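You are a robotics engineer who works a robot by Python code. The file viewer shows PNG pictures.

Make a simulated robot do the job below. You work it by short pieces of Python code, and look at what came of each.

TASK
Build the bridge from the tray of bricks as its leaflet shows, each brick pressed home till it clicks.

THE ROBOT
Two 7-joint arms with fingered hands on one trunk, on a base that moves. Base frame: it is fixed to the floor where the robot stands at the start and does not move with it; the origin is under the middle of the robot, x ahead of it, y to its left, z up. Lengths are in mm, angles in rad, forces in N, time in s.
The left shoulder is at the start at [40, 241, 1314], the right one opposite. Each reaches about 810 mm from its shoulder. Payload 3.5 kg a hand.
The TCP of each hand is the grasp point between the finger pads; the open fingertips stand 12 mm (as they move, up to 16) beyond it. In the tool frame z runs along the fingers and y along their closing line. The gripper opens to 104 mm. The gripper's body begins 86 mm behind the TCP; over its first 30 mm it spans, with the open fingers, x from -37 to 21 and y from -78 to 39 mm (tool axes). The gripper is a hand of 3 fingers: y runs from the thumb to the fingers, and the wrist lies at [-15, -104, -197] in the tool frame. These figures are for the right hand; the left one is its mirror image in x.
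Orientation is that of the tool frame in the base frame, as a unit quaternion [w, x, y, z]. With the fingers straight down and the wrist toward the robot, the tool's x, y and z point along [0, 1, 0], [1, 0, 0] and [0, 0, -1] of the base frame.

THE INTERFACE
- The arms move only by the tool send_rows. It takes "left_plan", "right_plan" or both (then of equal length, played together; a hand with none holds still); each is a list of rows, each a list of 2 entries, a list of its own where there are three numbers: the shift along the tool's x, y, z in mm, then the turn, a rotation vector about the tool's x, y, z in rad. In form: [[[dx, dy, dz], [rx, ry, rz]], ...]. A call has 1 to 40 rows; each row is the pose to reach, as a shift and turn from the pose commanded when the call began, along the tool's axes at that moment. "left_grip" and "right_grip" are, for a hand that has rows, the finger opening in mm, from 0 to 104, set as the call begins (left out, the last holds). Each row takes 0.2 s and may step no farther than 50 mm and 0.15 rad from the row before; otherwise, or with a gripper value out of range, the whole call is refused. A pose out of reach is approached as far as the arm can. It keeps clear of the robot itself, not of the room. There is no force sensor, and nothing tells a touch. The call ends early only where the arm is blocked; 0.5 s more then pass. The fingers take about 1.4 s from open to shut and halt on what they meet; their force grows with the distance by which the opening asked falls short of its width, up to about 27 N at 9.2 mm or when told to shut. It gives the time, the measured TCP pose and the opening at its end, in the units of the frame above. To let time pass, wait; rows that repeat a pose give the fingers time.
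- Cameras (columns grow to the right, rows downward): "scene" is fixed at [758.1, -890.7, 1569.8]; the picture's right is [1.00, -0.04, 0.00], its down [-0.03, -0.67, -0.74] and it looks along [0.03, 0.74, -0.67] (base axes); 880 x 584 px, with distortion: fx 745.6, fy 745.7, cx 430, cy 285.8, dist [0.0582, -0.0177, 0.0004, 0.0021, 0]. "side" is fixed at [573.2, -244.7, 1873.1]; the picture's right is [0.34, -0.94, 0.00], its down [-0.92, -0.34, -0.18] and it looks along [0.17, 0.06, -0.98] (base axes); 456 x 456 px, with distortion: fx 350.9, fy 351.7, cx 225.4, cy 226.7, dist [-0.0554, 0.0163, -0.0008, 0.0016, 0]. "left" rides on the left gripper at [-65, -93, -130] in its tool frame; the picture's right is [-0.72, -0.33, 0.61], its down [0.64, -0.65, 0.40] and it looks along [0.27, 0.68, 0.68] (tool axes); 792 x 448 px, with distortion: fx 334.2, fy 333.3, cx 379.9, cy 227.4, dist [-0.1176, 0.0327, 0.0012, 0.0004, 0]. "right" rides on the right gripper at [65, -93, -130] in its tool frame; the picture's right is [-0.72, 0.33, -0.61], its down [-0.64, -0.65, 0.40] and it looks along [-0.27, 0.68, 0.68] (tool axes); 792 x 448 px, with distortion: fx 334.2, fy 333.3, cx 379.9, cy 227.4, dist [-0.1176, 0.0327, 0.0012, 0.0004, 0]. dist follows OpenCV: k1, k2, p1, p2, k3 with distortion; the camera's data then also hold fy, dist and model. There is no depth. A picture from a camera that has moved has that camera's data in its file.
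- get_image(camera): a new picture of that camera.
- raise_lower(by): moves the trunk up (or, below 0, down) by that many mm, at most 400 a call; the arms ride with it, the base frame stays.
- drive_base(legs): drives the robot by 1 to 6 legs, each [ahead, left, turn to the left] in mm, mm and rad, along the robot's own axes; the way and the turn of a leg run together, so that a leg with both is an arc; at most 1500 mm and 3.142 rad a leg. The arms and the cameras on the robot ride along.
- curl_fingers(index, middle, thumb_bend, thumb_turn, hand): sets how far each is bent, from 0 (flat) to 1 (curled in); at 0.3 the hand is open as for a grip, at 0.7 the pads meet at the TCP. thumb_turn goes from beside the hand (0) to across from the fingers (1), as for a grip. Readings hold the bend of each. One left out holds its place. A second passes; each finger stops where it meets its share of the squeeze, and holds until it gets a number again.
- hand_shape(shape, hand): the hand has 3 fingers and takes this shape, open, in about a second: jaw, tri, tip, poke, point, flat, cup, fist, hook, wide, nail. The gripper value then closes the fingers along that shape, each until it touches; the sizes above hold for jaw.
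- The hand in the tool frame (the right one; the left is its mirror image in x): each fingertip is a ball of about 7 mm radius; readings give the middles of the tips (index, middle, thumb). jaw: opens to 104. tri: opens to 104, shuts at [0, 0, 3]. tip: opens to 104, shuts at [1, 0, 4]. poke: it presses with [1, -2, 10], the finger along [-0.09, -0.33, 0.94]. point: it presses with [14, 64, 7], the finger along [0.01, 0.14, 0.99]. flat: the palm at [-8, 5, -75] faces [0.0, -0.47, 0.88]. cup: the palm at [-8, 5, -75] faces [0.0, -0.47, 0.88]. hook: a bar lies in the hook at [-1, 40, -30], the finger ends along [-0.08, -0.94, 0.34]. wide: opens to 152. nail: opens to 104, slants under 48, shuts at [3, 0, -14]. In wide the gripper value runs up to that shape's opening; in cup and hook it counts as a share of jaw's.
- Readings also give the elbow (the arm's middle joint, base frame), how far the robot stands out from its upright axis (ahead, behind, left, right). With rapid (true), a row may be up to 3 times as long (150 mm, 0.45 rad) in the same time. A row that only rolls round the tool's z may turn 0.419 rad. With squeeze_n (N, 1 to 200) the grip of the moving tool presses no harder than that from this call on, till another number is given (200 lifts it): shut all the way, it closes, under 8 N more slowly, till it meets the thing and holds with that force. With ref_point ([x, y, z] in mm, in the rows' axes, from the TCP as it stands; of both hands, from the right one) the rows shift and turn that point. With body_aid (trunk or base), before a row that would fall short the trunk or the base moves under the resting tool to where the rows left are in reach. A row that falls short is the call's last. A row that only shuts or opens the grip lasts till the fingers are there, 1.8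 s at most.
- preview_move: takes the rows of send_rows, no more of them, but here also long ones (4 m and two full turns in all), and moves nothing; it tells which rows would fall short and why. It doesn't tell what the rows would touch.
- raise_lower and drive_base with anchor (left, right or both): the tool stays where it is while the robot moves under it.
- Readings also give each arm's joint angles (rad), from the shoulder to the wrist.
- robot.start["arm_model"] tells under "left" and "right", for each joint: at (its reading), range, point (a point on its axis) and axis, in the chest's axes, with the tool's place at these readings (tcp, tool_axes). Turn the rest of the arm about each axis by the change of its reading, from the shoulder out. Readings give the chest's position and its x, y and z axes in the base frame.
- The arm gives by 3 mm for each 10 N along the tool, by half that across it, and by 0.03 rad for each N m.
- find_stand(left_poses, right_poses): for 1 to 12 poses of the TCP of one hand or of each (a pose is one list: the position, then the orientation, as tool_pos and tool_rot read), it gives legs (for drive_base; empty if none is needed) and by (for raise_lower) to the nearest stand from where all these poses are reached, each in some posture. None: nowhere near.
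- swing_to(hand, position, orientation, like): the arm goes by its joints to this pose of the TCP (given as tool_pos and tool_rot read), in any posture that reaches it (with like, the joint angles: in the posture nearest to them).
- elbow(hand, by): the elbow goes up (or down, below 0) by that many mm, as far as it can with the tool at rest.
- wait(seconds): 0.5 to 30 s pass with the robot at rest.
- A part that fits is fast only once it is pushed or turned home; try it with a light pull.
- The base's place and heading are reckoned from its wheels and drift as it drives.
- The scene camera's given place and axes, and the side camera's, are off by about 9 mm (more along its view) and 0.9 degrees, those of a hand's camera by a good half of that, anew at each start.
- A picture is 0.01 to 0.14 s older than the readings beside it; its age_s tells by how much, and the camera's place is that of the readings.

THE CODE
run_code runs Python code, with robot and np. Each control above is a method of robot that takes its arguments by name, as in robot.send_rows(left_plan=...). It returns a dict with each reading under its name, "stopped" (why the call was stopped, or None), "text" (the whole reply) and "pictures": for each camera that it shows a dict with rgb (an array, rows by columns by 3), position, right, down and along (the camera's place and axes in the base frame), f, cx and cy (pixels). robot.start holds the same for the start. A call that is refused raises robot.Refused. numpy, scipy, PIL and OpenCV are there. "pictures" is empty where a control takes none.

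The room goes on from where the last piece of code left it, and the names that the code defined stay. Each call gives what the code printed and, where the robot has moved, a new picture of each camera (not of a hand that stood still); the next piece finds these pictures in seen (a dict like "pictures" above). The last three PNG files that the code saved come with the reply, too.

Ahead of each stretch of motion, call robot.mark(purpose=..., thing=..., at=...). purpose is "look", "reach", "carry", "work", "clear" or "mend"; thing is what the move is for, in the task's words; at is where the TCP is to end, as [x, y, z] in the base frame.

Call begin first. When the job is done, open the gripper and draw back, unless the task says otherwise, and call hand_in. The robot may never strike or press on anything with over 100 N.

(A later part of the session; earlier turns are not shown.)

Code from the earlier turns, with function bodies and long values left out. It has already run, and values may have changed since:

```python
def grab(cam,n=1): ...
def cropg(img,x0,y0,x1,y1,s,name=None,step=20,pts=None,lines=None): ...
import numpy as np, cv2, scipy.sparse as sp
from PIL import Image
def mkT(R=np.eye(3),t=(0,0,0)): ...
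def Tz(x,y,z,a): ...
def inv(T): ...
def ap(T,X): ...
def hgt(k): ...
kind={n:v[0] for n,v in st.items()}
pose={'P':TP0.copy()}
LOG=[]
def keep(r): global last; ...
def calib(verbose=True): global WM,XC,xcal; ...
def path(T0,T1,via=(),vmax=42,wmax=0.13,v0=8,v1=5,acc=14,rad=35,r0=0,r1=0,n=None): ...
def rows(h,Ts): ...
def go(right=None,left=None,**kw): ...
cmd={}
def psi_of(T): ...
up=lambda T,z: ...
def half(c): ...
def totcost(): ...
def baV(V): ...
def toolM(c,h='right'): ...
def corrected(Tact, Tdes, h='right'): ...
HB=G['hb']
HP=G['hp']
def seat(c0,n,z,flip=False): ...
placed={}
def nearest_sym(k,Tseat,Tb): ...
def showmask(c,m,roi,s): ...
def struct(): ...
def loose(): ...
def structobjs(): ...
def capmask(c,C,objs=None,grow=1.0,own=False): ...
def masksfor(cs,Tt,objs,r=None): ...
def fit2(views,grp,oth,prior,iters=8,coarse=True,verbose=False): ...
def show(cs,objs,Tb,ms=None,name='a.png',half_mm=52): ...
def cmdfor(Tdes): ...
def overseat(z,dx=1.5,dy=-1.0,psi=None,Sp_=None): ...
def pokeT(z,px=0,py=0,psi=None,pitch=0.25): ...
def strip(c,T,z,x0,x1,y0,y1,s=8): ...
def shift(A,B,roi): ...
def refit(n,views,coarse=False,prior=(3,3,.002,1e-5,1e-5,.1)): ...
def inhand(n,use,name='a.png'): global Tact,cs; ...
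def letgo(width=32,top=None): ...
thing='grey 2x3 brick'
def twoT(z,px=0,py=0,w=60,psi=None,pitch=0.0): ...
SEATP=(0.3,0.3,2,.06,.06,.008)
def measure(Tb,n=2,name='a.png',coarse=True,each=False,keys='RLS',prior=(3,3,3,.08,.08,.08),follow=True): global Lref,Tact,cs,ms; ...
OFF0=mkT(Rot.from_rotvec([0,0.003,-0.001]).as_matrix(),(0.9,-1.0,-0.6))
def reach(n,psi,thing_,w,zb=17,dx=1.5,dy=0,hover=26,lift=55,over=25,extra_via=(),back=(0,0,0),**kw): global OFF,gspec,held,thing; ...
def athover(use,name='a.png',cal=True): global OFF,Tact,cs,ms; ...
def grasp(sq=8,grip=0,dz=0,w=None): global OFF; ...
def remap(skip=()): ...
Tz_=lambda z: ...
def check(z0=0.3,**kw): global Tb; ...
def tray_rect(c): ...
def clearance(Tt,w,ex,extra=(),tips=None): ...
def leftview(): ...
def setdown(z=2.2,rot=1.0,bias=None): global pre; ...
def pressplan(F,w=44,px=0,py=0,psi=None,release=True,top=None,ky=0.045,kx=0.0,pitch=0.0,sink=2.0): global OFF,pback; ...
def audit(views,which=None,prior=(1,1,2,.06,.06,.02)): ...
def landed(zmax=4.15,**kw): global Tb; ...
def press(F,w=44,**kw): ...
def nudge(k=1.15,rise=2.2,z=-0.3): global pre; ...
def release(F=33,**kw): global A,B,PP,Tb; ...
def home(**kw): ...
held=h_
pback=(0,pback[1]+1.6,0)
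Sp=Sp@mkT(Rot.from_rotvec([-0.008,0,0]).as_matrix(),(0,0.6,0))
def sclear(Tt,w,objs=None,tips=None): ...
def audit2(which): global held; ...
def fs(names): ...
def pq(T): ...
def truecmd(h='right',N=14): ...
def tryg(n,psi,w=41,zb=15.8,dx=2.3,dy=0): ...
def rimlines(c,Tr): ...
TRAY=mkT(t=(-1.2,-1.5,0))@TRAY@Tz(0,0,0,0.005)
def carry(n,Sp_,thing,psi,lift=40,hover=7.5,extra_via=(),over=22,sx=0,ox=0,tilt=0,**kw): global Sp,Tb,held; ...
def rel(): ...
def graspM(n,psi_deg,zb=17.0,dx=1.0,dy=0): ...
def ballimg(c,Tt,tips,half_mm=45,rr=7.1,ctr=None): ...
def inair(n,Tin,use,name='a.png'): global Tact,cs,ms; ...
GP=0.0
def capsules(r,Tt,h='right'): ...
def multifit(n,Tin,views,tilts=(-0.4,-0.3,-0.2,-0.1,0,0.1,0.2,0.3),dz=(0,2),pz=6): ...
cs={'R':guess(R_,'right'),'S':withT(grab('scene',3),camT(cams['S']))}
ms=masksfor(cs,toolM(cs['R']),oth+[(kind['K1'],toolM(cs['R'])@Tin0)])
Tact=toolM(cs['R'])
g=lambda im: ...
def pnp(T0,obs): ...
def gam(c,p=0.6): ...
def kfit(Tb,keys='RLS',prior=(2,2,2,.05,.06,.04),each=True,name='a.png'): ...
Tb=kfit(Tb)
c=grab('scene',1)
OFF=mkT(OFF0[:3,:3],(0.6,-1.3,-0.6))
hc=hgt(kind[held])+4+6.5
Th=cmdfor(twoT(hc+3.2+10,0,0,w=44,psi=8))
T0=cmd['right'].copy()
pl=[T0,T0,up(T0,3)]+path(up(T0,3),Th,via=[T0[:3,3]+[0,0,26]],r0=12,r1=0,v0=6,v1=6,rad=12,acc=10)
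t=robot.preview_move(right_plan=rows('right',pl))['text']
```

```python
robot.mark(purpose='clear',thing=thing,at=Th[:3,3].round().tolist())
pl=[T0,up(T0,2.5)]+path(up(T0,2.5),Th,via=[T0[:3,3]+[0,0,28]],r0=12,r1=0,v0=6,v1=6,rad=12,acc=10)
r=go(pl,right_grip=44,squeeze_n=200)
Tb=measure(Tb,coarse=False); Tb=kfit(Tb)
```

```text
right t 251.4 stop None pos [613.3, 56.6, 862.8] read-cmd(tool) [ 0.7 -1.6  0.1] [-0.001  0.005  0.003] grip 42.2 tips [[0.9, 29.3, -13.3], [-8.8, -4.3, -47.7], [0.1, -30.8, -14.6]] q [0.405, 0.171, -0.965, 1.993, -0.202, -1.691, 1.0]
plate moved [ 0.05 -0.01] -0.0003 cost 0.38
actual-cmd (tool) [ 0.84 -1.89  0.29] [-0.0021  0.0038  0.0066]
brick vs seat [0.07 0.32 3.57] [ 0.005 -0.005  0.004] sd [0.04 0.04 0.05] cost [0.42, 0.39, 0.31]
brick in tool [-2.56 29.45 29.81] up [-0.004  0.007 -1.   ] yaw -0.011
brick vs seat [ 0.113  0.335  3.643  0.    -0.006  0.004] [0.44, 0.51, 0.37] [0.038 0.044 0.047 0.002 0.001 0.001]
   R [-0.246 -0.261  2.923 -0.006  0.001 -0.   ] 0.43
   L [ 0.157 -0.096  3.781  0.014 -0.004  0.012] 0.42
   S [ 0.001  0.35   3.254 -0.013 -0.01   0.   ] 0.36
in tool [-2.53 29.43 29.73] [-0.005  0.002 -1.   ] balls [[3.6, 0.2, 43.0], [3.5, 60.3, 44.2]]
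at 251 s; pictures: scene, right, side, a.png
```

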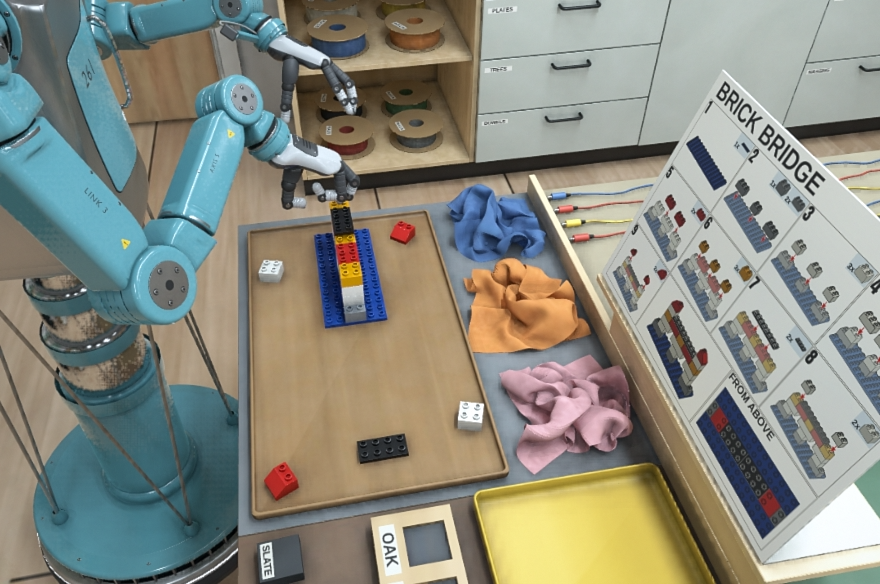

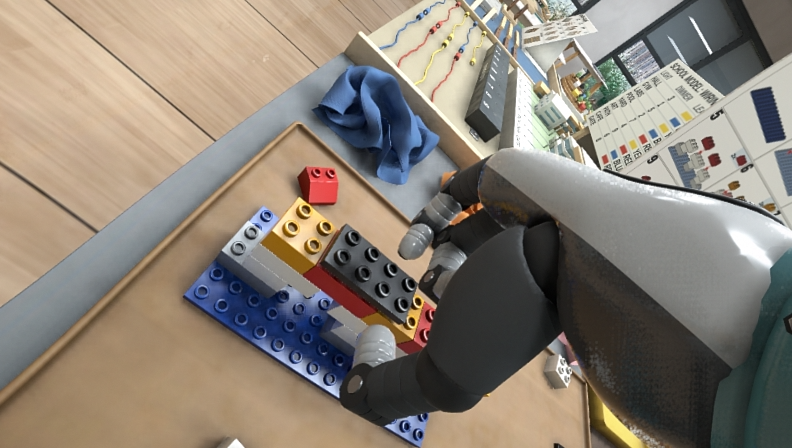

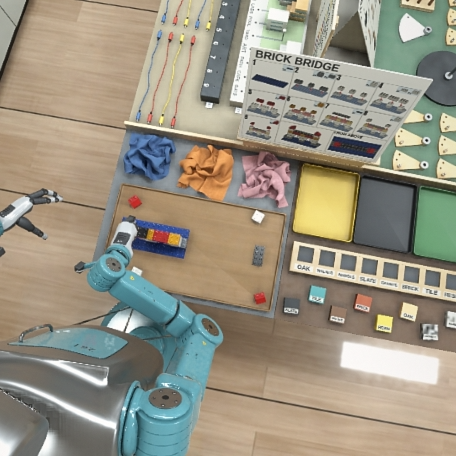

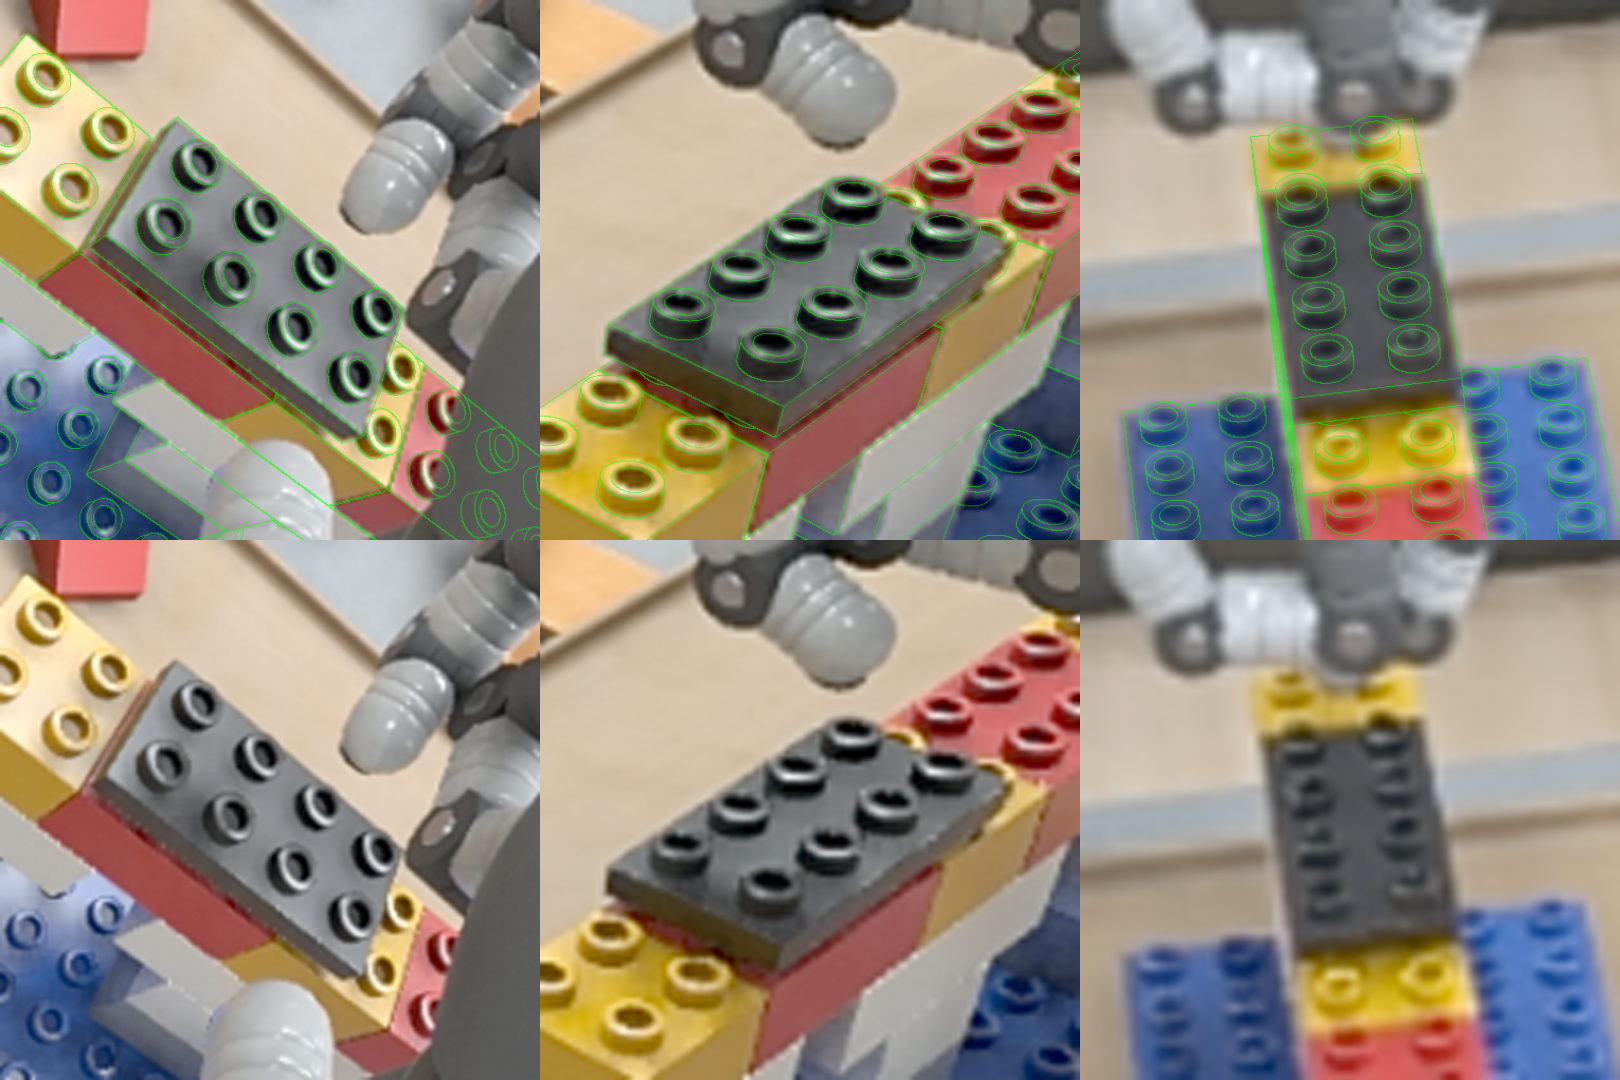

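```python
OFF=mkT(OFF0[:3,:3],(0.8,-1.8,-0.3))
PP=dict(F=56,px=0,py=-1.2)
A,B=pressplan(release=False,**PP)
keep(robot.hand_shape(shape='jaw',hand='right')); print(last['right_fingertips'],last['right_grip_width'])
Ta=A[-1]; T0=cmd['right'].copy()
pl=[mkT(Ta[:3,:3],T0[:3,3]+(Ta[:3,3]-T0[:3,3])*f) for f in (0.15,0.35,0.55,0.8,1.0)]
r=go(pl+B,right_grip=44,squeeze_n=200)
check(); Tb=kfit(Tb,prior=(.3,.3,2,.06,.06,.008))
```

```text
[[6.3, 55.8, 4.5], [-11.4, 53.0, 4.0], [1.3, -58.7, 1.9]] 98.3
right t 254.8 stop None pos [614.7, 57.5, 846.1] read-cmd(tool) [  1.4   0.7 -15.4] [-0.042  0.006  0.007] grip 43.5 tips [[6.5, 27.1, 3.2], [-11.3, 27.7, 2.2], [0.3, -28.8, 3.8]] q [0.377, 0.183, -0.986, 1.95, -0.262, -1.607, 1.033]
plate moved [-0.33 -0.12] -0.0001 cost 0.39
actual-cmd (tool) [  0.95   0.42 -15.41] [-0.0457  0.0057  0.0095]
brick vs seat [-0.13 -0.02 -0.18] [0.012 0.003 0.   ] sd [0.04 0.05 0.05] cost [0.28, 0.28, 0.32]
brick in tool [-3.06 27.68 18.2 ] up [ 0.007  0.058 -0.998] yaw -0.011
balls in plate axes [[9.5, 1.3, 15.0], [-8.3, 1.0, 15.9]]
brick vs seat [-0.146 -0.046 -0.169  0.011  0.005 -0.001] [0.32, 0.35, 0.35] [0.044 0.053 0.052 0.002 0.001 0.001]
   R [-0.315 -0.212 -0.306  0.006  0.012 -0.007] 0.32
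   L [-0.883 -0.458 -0.898  0.027  0.003  0.005] 0.35
   S [ 0.029  0.117 -0.055 -0.028 -0.01  -0.005] 0.34
in tool [-3.08 27.7  18.19] [ 0.008  0.057 -0.998] balls [[9.5, 1.4, 15.0], [3.8, 57.2, 11.2]]
at 255 s; pictures: scene, right, side, a.png
```

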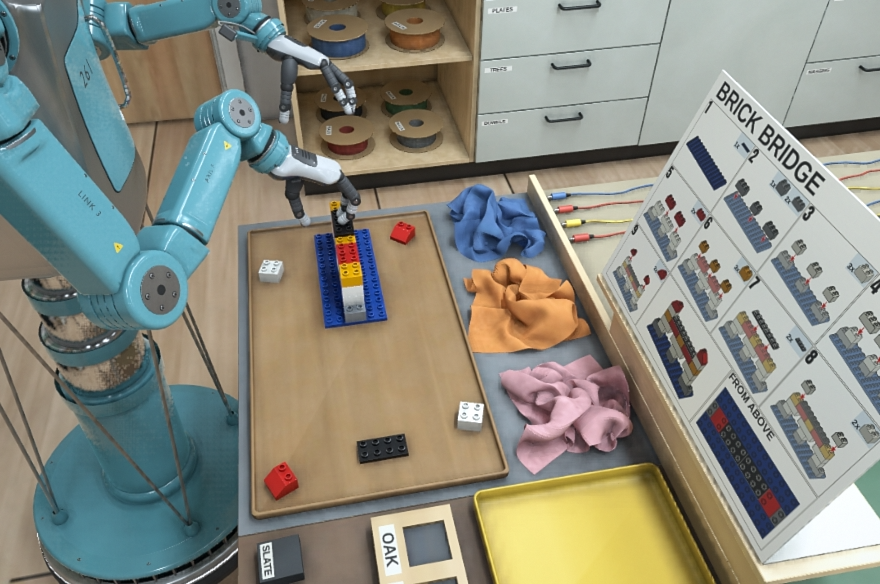

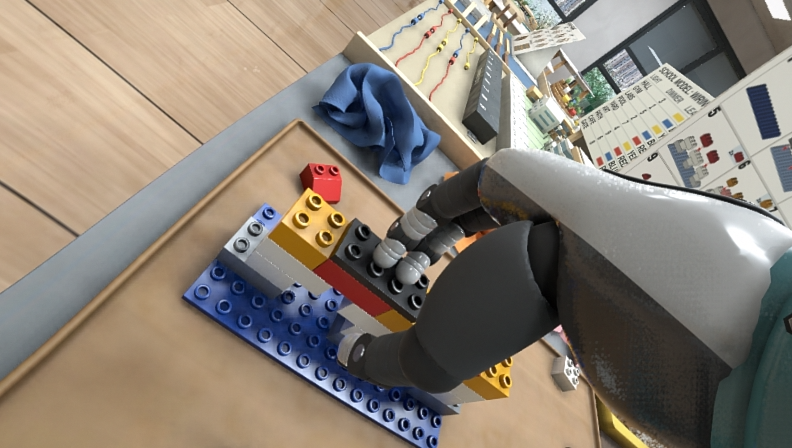

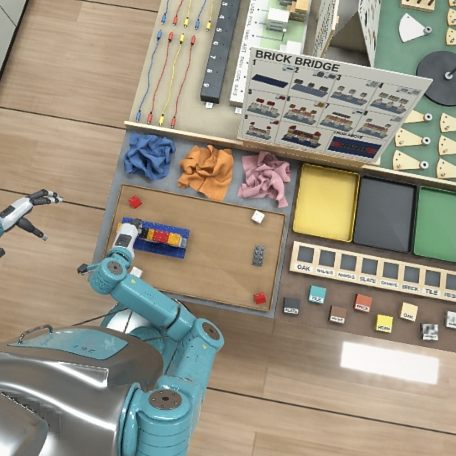

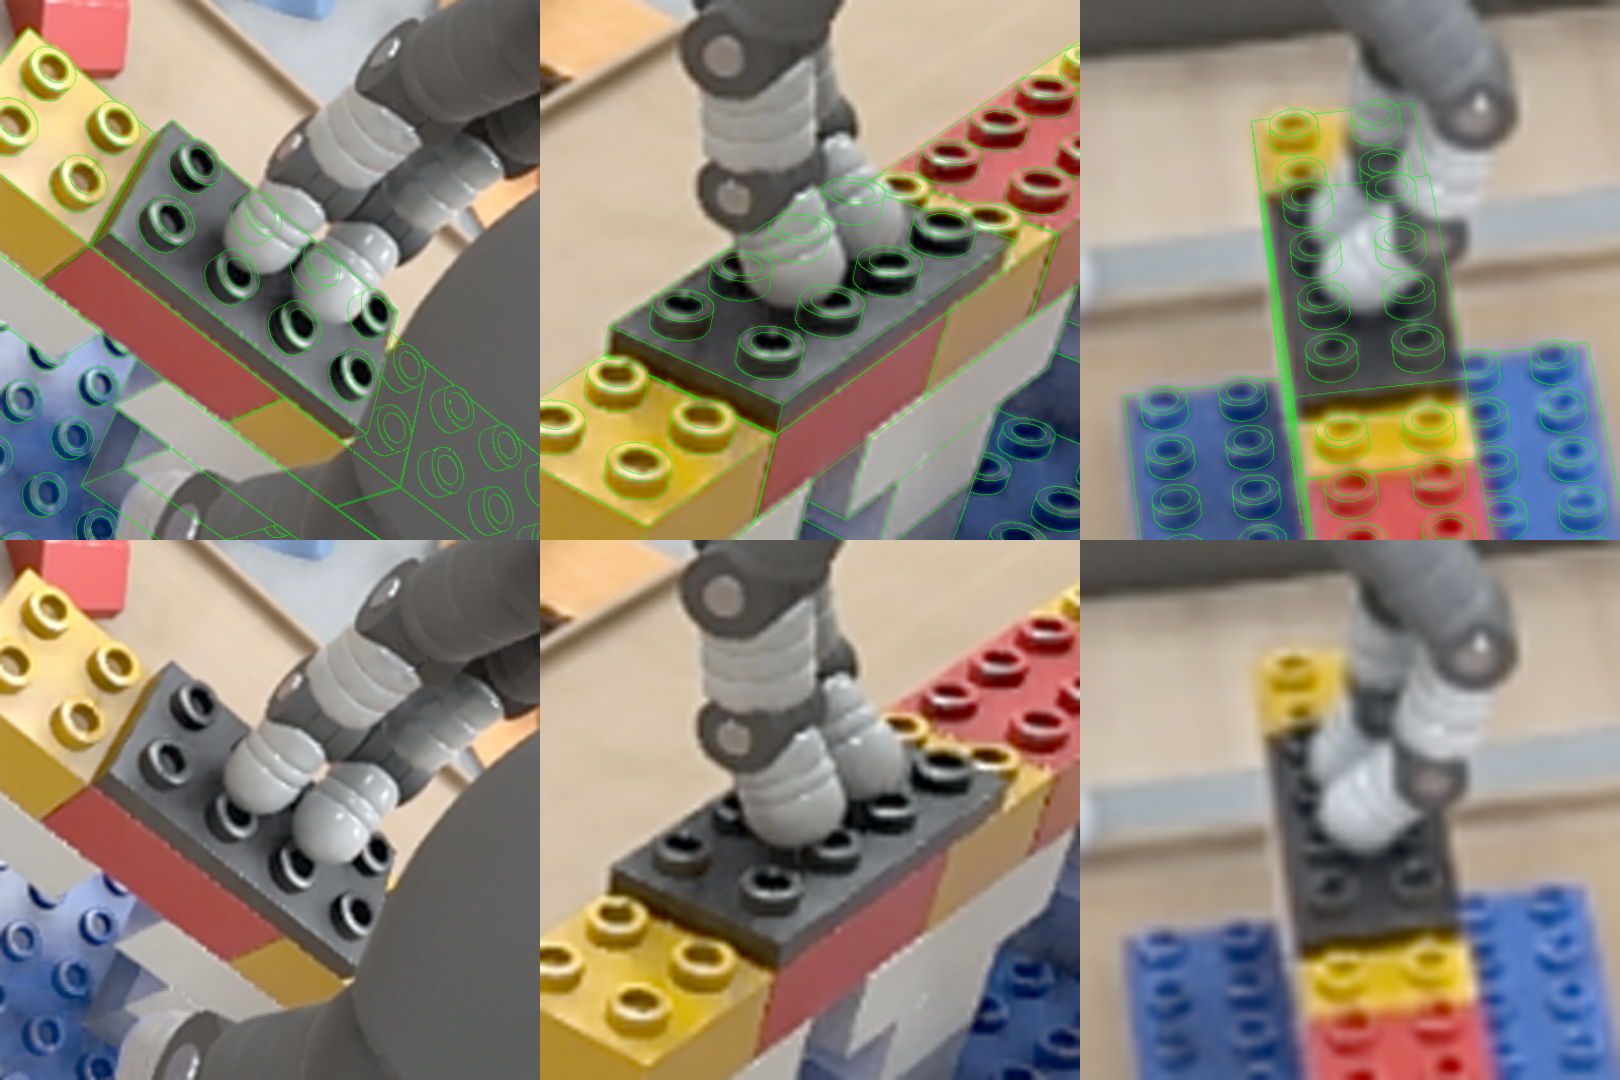

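```python
print(GP); print(clearance(graspM('K2',99,24,-2,0),104,['K2','P']))
r=reach('K2',99,'black 2x4 plate',44,zb=-6,dx=-2,dy=0,hover=30,back=np.array(pback)*1.5,lift=58,over=75)
if r:
    athover(['K2','W3','S2'])
```

```text
0.0
{'t-rim': 5.0}
17 every row is in reach
right t 258.9 stop None pos [714.2, -309.1, 769.8] read-cmd(tool) [ 1.4  2.2 -0.5] [-0.003 -0.001 -0.002] grip 44.2 tips [[5.7, 29.1, 3.7], [-10.4, 30.3, 3.9], [0.9, -30.6, 3.2]] q [0.592, 0.899, -0.702, 0.991, 1.787, -1.295, -1.845]
plate moved [0.34 0.09] 0.0006 0.37
{'S1': ([-0.5, -0.1], np.float64(0.002), [0.22])}
{'K2': ([0.0, -0.0], np.float64(-0.0), [0.26, 0.1]), 'W3': ([-0.0, -0.0], np.float64(0.0), [0.64, 0.42]), 'S2': ([-0.0, 0.0], np.float64(0.0), [0.28, 0.14])}
actual-cmd [ 0.678  0.046 -0.01   0.    -0.002 -0.004]
at 259 s; pictures: scene, right, side, a.png
```

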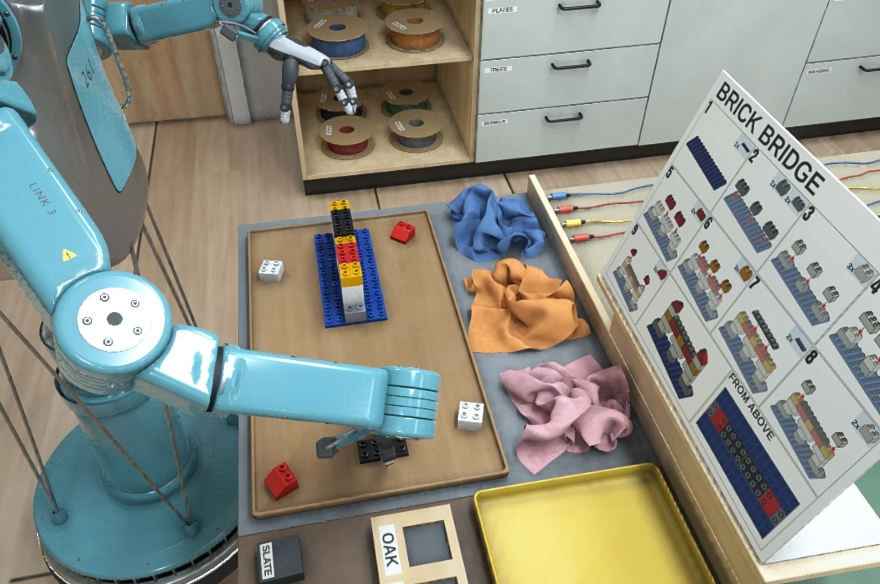

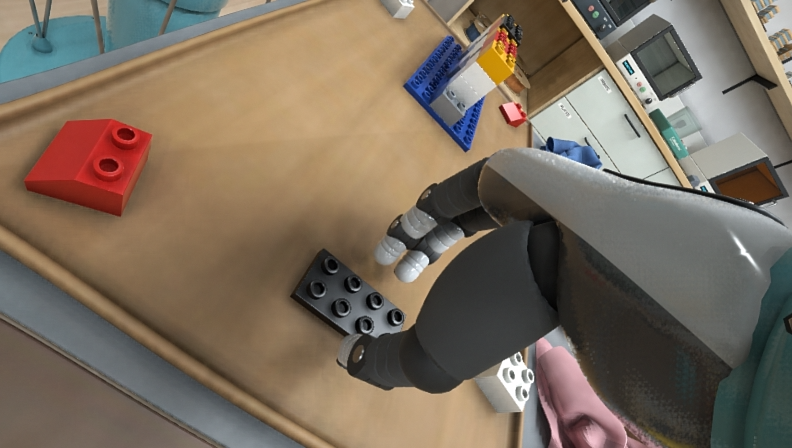

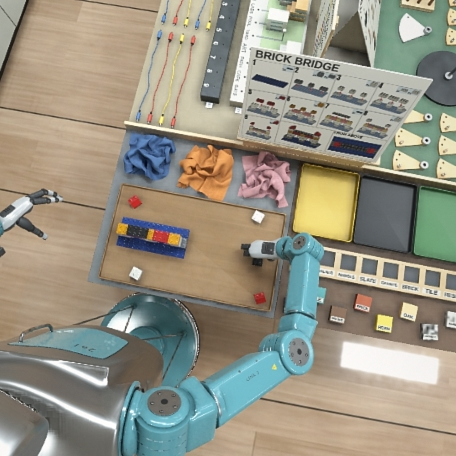

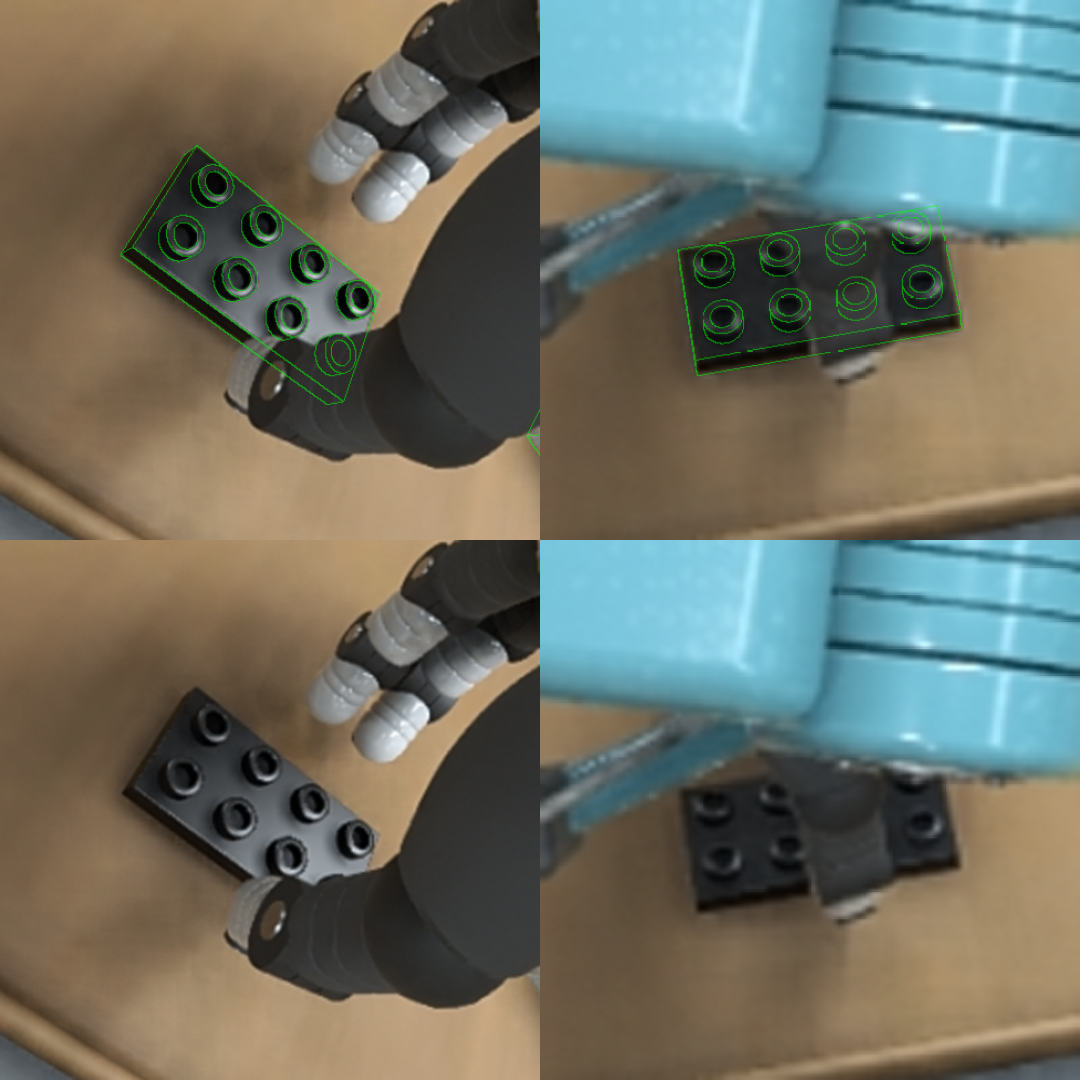

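```python
Tg=graspM('K2',99,-6,-2,0)
q=ap(inv(TRAY),Tg[:3,3]); print('K2 in tray',q, 'tool y in tray',(inv(TRAY)@Tg)[:3,1])
c=cs['R']; L=rimlines(c,TRAY)
im=cropg(c['rgb'],0,150,480,448,3,step=0,lines=L); Image.fromarray(im).save('b.png')
for l in LOG[-22:]: print(l['t'],l['right_shape'],l['right_tool_pos'],l['right_grip_width'],l['right_fingertips'])
```

```text
K2 in tray [  10.88640846 -213.30004096   -6.01291712] tool y in tray [-0.01652819  0.9998634   0.        ]
222.1 jaw [659.0, -58.1, 835.2] 28.2 [[5.8, 21.6, 3.6], [-11.3, 21.2, 4.4], [1.5, -20.0, 3.7]]
223.0 jaw [662.7, -54.0, 829.1] 28.2 [[5.8, 21.6, 3.6], [-11.1, 21.2, 2.9], [1.5, -20.0, 3.7]]
224.2 jaw [661.8, -52.1, 828.4] 28.3 [[5.8, 21.6, 3.6], [-11.1, 21.2, 2.9], [1.5, -20.0, 3.7]]
225.8 jaw [633.7, -54.4, 850.8] 43.1 [[5.7, 28.2, 3.9], [-11.2, 29.6, 3.4], [0.9, -30.6, 3.1]]
227.1 jaw [632.8, -52.0, 840.7] 42.4 [[5.9, 27.4, 4.8], [-11.0, 27.1, 3.4], [0.9, -30.6, 3.1]]
229.6 jaw [773.8, -202.9, 776.8] 40.0 [[6.7, 27.9, 4.0], [-11.4, 27.3, 3.7], [0.1, -28.3, 2.8]]
230.6 jaw [777.4, -203.9, 758.9] 40.2 [[5.5, 26.9, 4.3], [-11.4, 27.3, 3.7], [0.3, -29.3, 2.5]]
233.6 jaw [774.1, -205.5, 760.3] 27.1 [[6.1, 18.5, 3.4], [-10.9, 20.0, 4.4], [0.4, -26.7, 4.3]]
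234.3 jaw [773.7, -205.4, 760.7] 27.1 [[5.6, 17.3, 3.0], [-10.9, 18.1, 4.3], [0.1, -22.4, 3.0]]
236.5 jaw [774.2, -205.3, 770.7] 25.2 [[6.1, 19.7, 4.2], [-11.3, 20.7, 4.1], [1.0, -22.0, 3.3]]
237.4 nail [774.1, -205.2, 770.8] 99.1 [[0.8, 57.7, 2.7], [-8.3, -3.4, -45.0], [-0.3, -58.7, 1.8]]
238.1 nail [773.9, -206.8, 770.9] 55.1 [[0.6, 32.9, -7.7], [-8.9, -3.3, -47.2], [2.2, -34.4, -8.9]]
239.5 nail [773.6, -208.0, 744.7] 42.3 [[1.4, 27.6, -14.4], [-8.9, -3.3, -47.2], [1.0, -28.4, -14.6]]
240.9 nail [772.9, -207.7, 740.1] 42.8 [[1.4, 27.6, -14.4], [-8.9, -3.3, -47.2], [1.0, -28.4, -14.6]]
242.5 nail [773.7, -207.7, 739.4] 26.8 [[1.8, 19.5, -14.3], [-9.2, -2.7, -52.3], [1.8, -21.8, -15.5]]
243.5 nail [773.6, -207.8, 754.3] 25.4 [[2.5, 19.7, -12.8], [-9.4, -3.0, -58.1], [1.9, -22.0, -13.6]]
247.2 nail [644.5, 59.7, 833.4] 25.4 [[2.5, 19.7, -12.8], [-9.4, -3.0, -58.1], [1.9, -22.0, -13.6]]
248.2 nail [643.1, 59.5, 829.6] 25.5 [[2.4, 19.0, -13.2], [-9.4, -3.0, -58.1], [1.5, -22.1, -15.6]]
251.4 nail [613.3, 56.6, 862.8] 42.2 [[0.9, 29.3, -13.3], [-8.8, -4.3, -47.7], [0.1, -30.8, -14.6]]
252.3 jaw [613.6, 56.5, 862.6] 98.3 [[6.3, 55.8, 4.5], [-11.4, 53.0, 4.0], [1.3, -58.7, 1.9]]
254.8 jaw [614.7, 57.5, 846.1] 43.5 [[6.5, 27.1, 3.2], [-11.3, 27.7, 2.2], [0.3, -28.8, 3.8]]
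258.9 jaw [714.2, -309.1, 769.8] 44.2 [[5.7, 29.1, 3.7], [-10.4, 30.3, 3.9], [0.9, -30.6, 3.2]]
at 259 s; pictures: b.png
```

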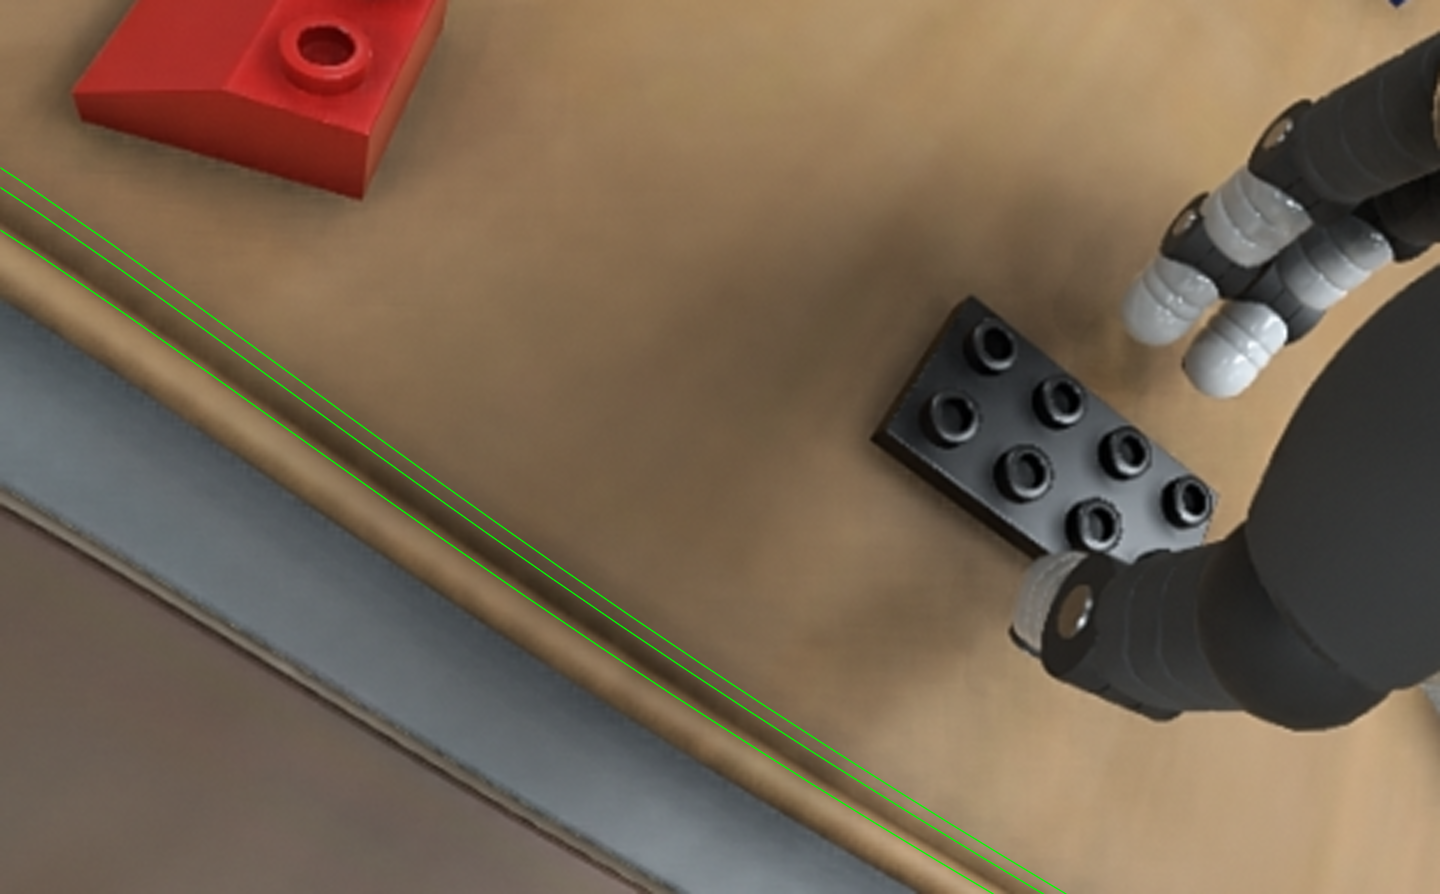

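```python
keep(robot.hand_shape(shape='nail',hand='right')); print(last['right_fingertips'])
OFF=mkT(OFF0[:3,:3]*0+OFF[:3,:3],OFF[:3,3]+[0.2,0,-0.3])
pl=[cmdfor(graspM('K2',99,z,-2,0)) for z in (23,21,18,13,7,1,-3,-5.5)]
r=go(pl,right_grip=42,squeeze_n=200)
Tb,Tin=inhand('K2',['W3','S2'])
print('balls',[ap(inv(Tin),p).round(1).tolist() for p in np.array(last['right_fingertips'])[[0,2]]])
```

```text
[[-0.2, 55.5, 2.9], [-9.2, -3.7, -41.7], [0.1, -59.2, 1.8]]
right t 261.8 stop None pos [713.6, -311.7, 740.3] read-cmd(tool) [ 2.2  0.6 -0.2] [-0.005  0.003 -0.001] grip 41.5 tips [[1.5, 28.6, -14.0], [-8.7, -4.6, -47.6], [1.2, -28.8, -15.7]] q [0.623, 0.81, -0.71, 0.813, 1.765, -1.302, -1.951]
actual-cmd [ 1.059 -0.734 -0.284  0.005  0.001  0.001] brick moved [ 0.305 -0.031 -0.265 -0.009 -0.01  -0.005]
brick in tool [ 1.53  0.72 -5.26] up [ 0.014  0.004 -1.   ] yaw -0.0 [0.14]
balls [[0.2, 27.8, 8.9], [0.5, -29.6, 10.3]]
at 262 s; pictures: scene, right, side, a.png
```

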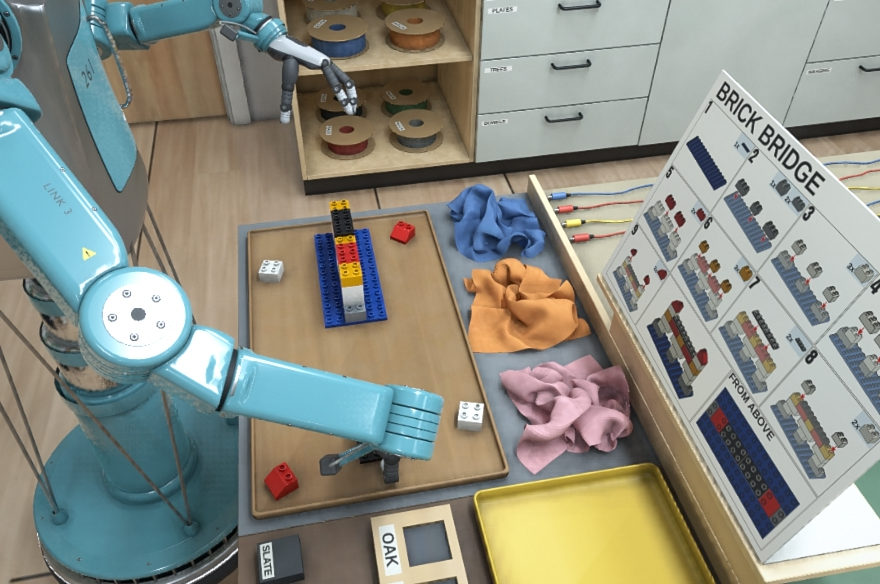

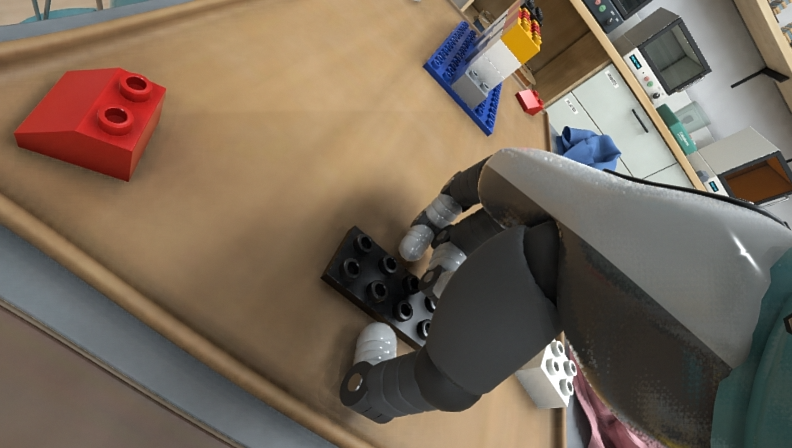

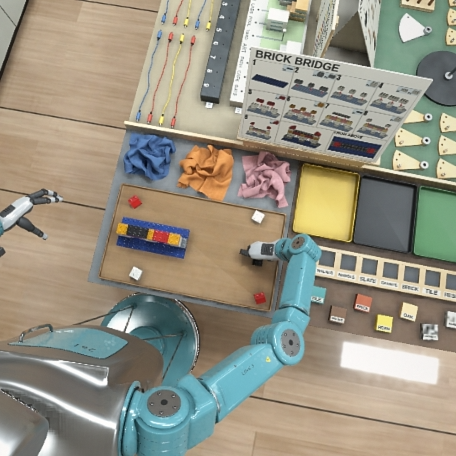

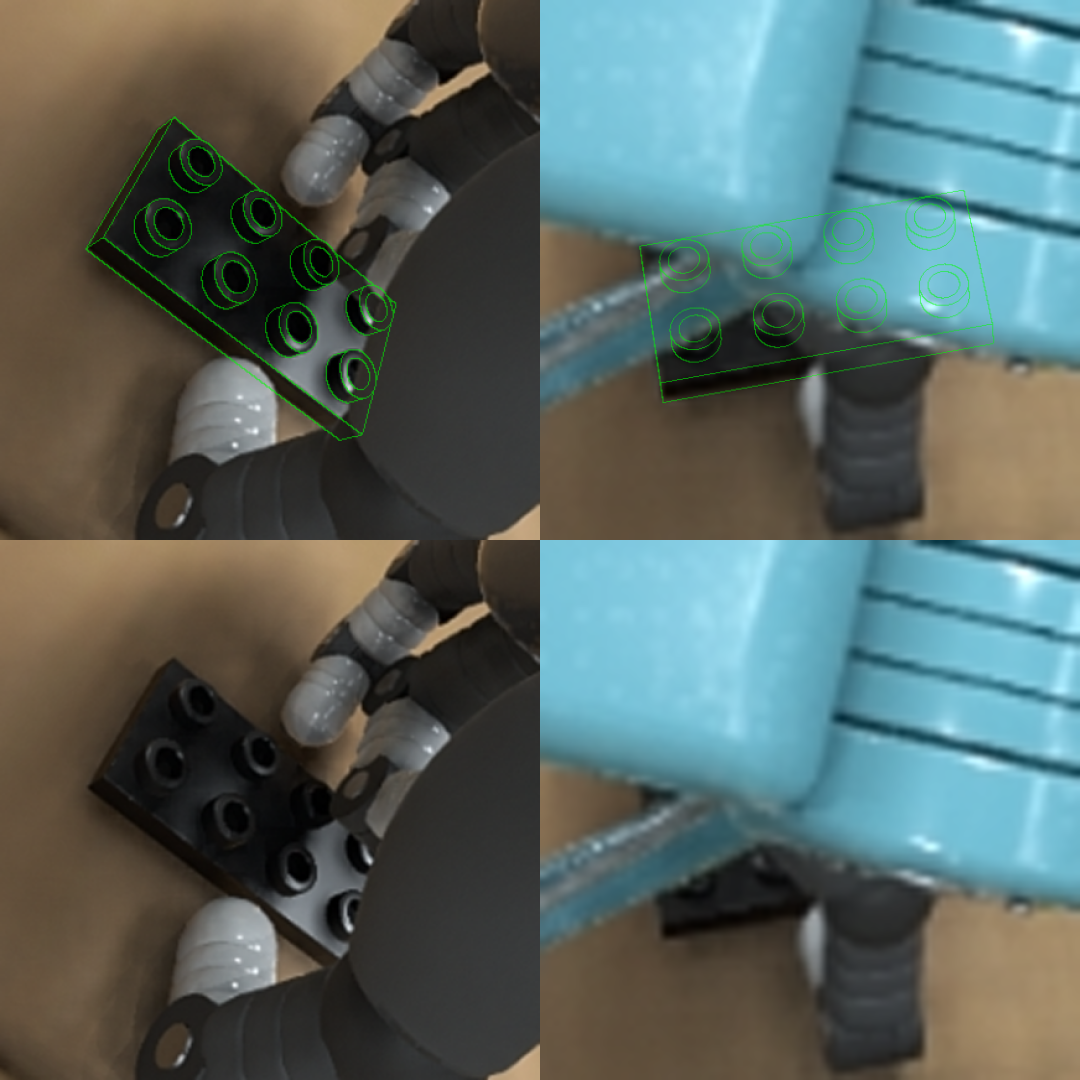

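```python
T1=cmd['right']@mkT(t=(0,0.5,1.2))
r=go([T1])
r=go([T1],right_grip=0,squeeze_n=6)
Tb,Tin=inhand('K2',['W3','S2'])
print('balls',[ap(inv(Tin),p).round(1).tolist() for p in np.array(last['right_fingertips'])[[0,2]]])
```

```text
right t 262.1 stop None pos [713.7, -311.5, 740.0] read-cmd(tool) [ 2.1  0.3 -1.1] [-0.005  0.003 -0.001] grip 41.5 tips [[1.5, 28.6, -14.0], [-8.7, -4.6, -47.6], [1.2, -28.8, -15.7]] q [0.623, 0.808, -0.71, 0.81, 1.765, -1.302, -1.953]
right t 263.0 stop None pos [713.1, -310.8, 739.6] read-cmd(tool) [ 2.6  1.1 -0.7] [-0.005  0.003  0.001] grip 28.1 tips [[2.4, 19.8, -13.0], [-8.7, -4.6, -47.6], [1.6, -23.1, -15.0]] q [0.623, 0.806, -0.712, 0.81, 1.765, -1.302, -1.951]
actual-cmd [ 0.442  0.273 -0.82   0.004 -0.001  0.   ] brick moved [ 0.324  0.483 -0.442 -0.006 -0.012  0.003]
brick in tool [ 2.12 -0.27 -5.75] up [ 0.013  0.002 -1.   ] yaw -0.008 [0.12]
balls [[-0.0, 20.1, 7.3], [0.5, -22.8, 9.2]]
at 263 s; pictures: scene, right, side, a.png
```

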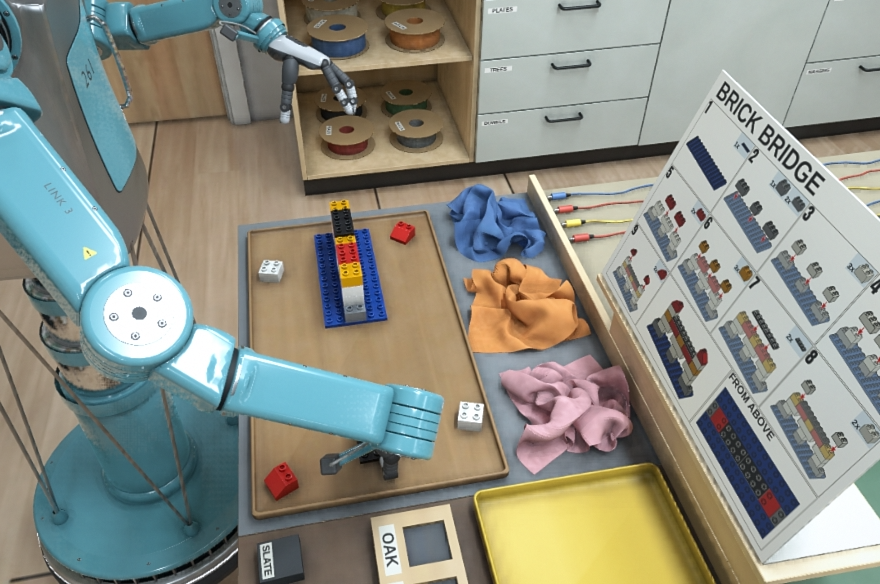

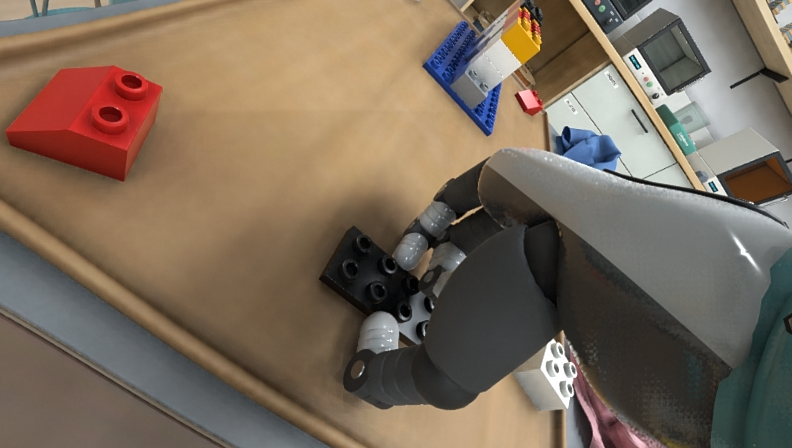

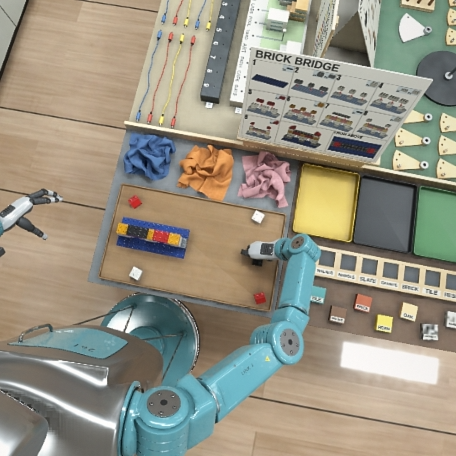

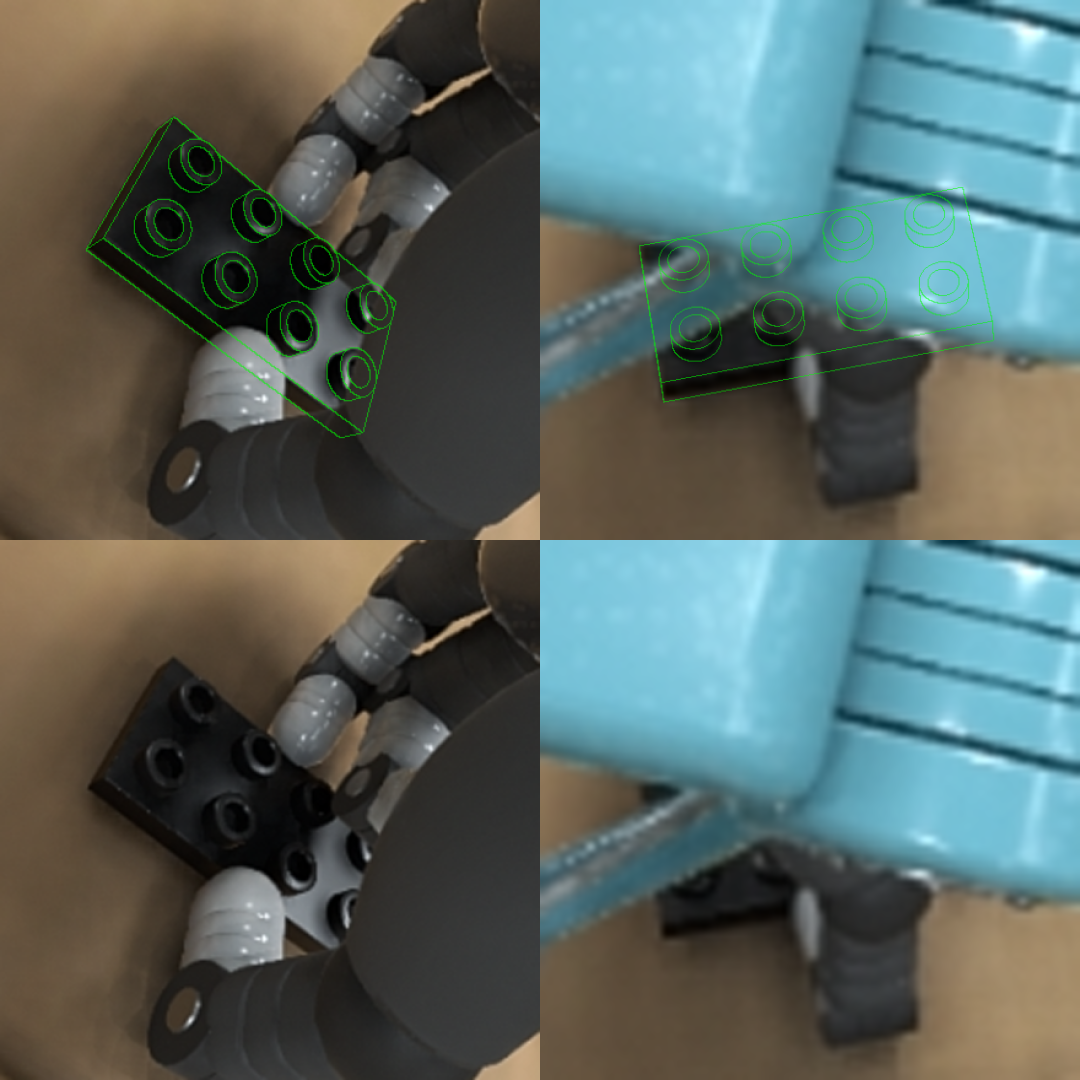

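```python
seatK2=seat(3,4,4*HB)@Tz(0.1,-0.3,0,0.005)
robot.mark(purpose='carry',thing=thing,at=ap(WM@pose['P']@seatK2,(0,0,-3)).round().tolist())
T1=cmd['right'].copy()
r=go([up(T1,z) for z in (2,8,16)])
Tin0=Tin.copy()
Tb,Ti=inair('K2',Tin0,['W3','S2'])
Tb,oth=multifit('K2',Tin0,[(gam(cs[k]),ms[k]) for k in cs],tilts=(-0.2,-0.1,0,0.1,0.2),dz=(0,2))
show({k:gam(cs[k]) for k in cs},oth+[(kind['K2'],Tb)],Tb,None,'a.png')
print('height',Tb[2,3]-pose['K2'][2,3],'in tool',(inv(Tact)@Tb).round(3))
```

```text
right t 264.2 stop None pos [713.3, -310.6, 754.6] read-cmd(tool) [2.3 1.3 0.3] [-0.003  0.003  0.001] grip 26.1 tips [[2.4, 19.8, -13.0], [-8.7, -3.3, -57.4], [1.5, -22.2, -15.4]] q [0.6, 0.855, -0.698, 0.909, 1.77, -1.304, -1.892]
cost 0.1 height 5.9 in tool [ 2.92 -1.57  2.72] change [-0.927 -1.272 -8.455  0.125  0.114  0.031]
[0.19] -0.2 0 [ 0.205  0.29  -0.546 -0.003 -0.073 -0.006]
[0.19] -0.2 2 [ 0.223  0.338 -0.604 -0.003 -0.072 -0.005]
[0.19] -0.1 0 [ 0.209  0.295 -0.558 -0.003 -0.073 -0.006]
[0.19] -0.1 2 [ 0.209  0.3   -0.558 -0.003 -0.073 -0.006]
height 13.790554306025797 in tool [[-0.996  0.002  0.086  1.906]
 [ 0.002  1.     0.005  0.017]
 [-0.086  0.005 -0.996 -5.202]
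 [ 0.     0.     0.     1.   ]]
at 264 s; pictures: scene, right, side, a.png
```

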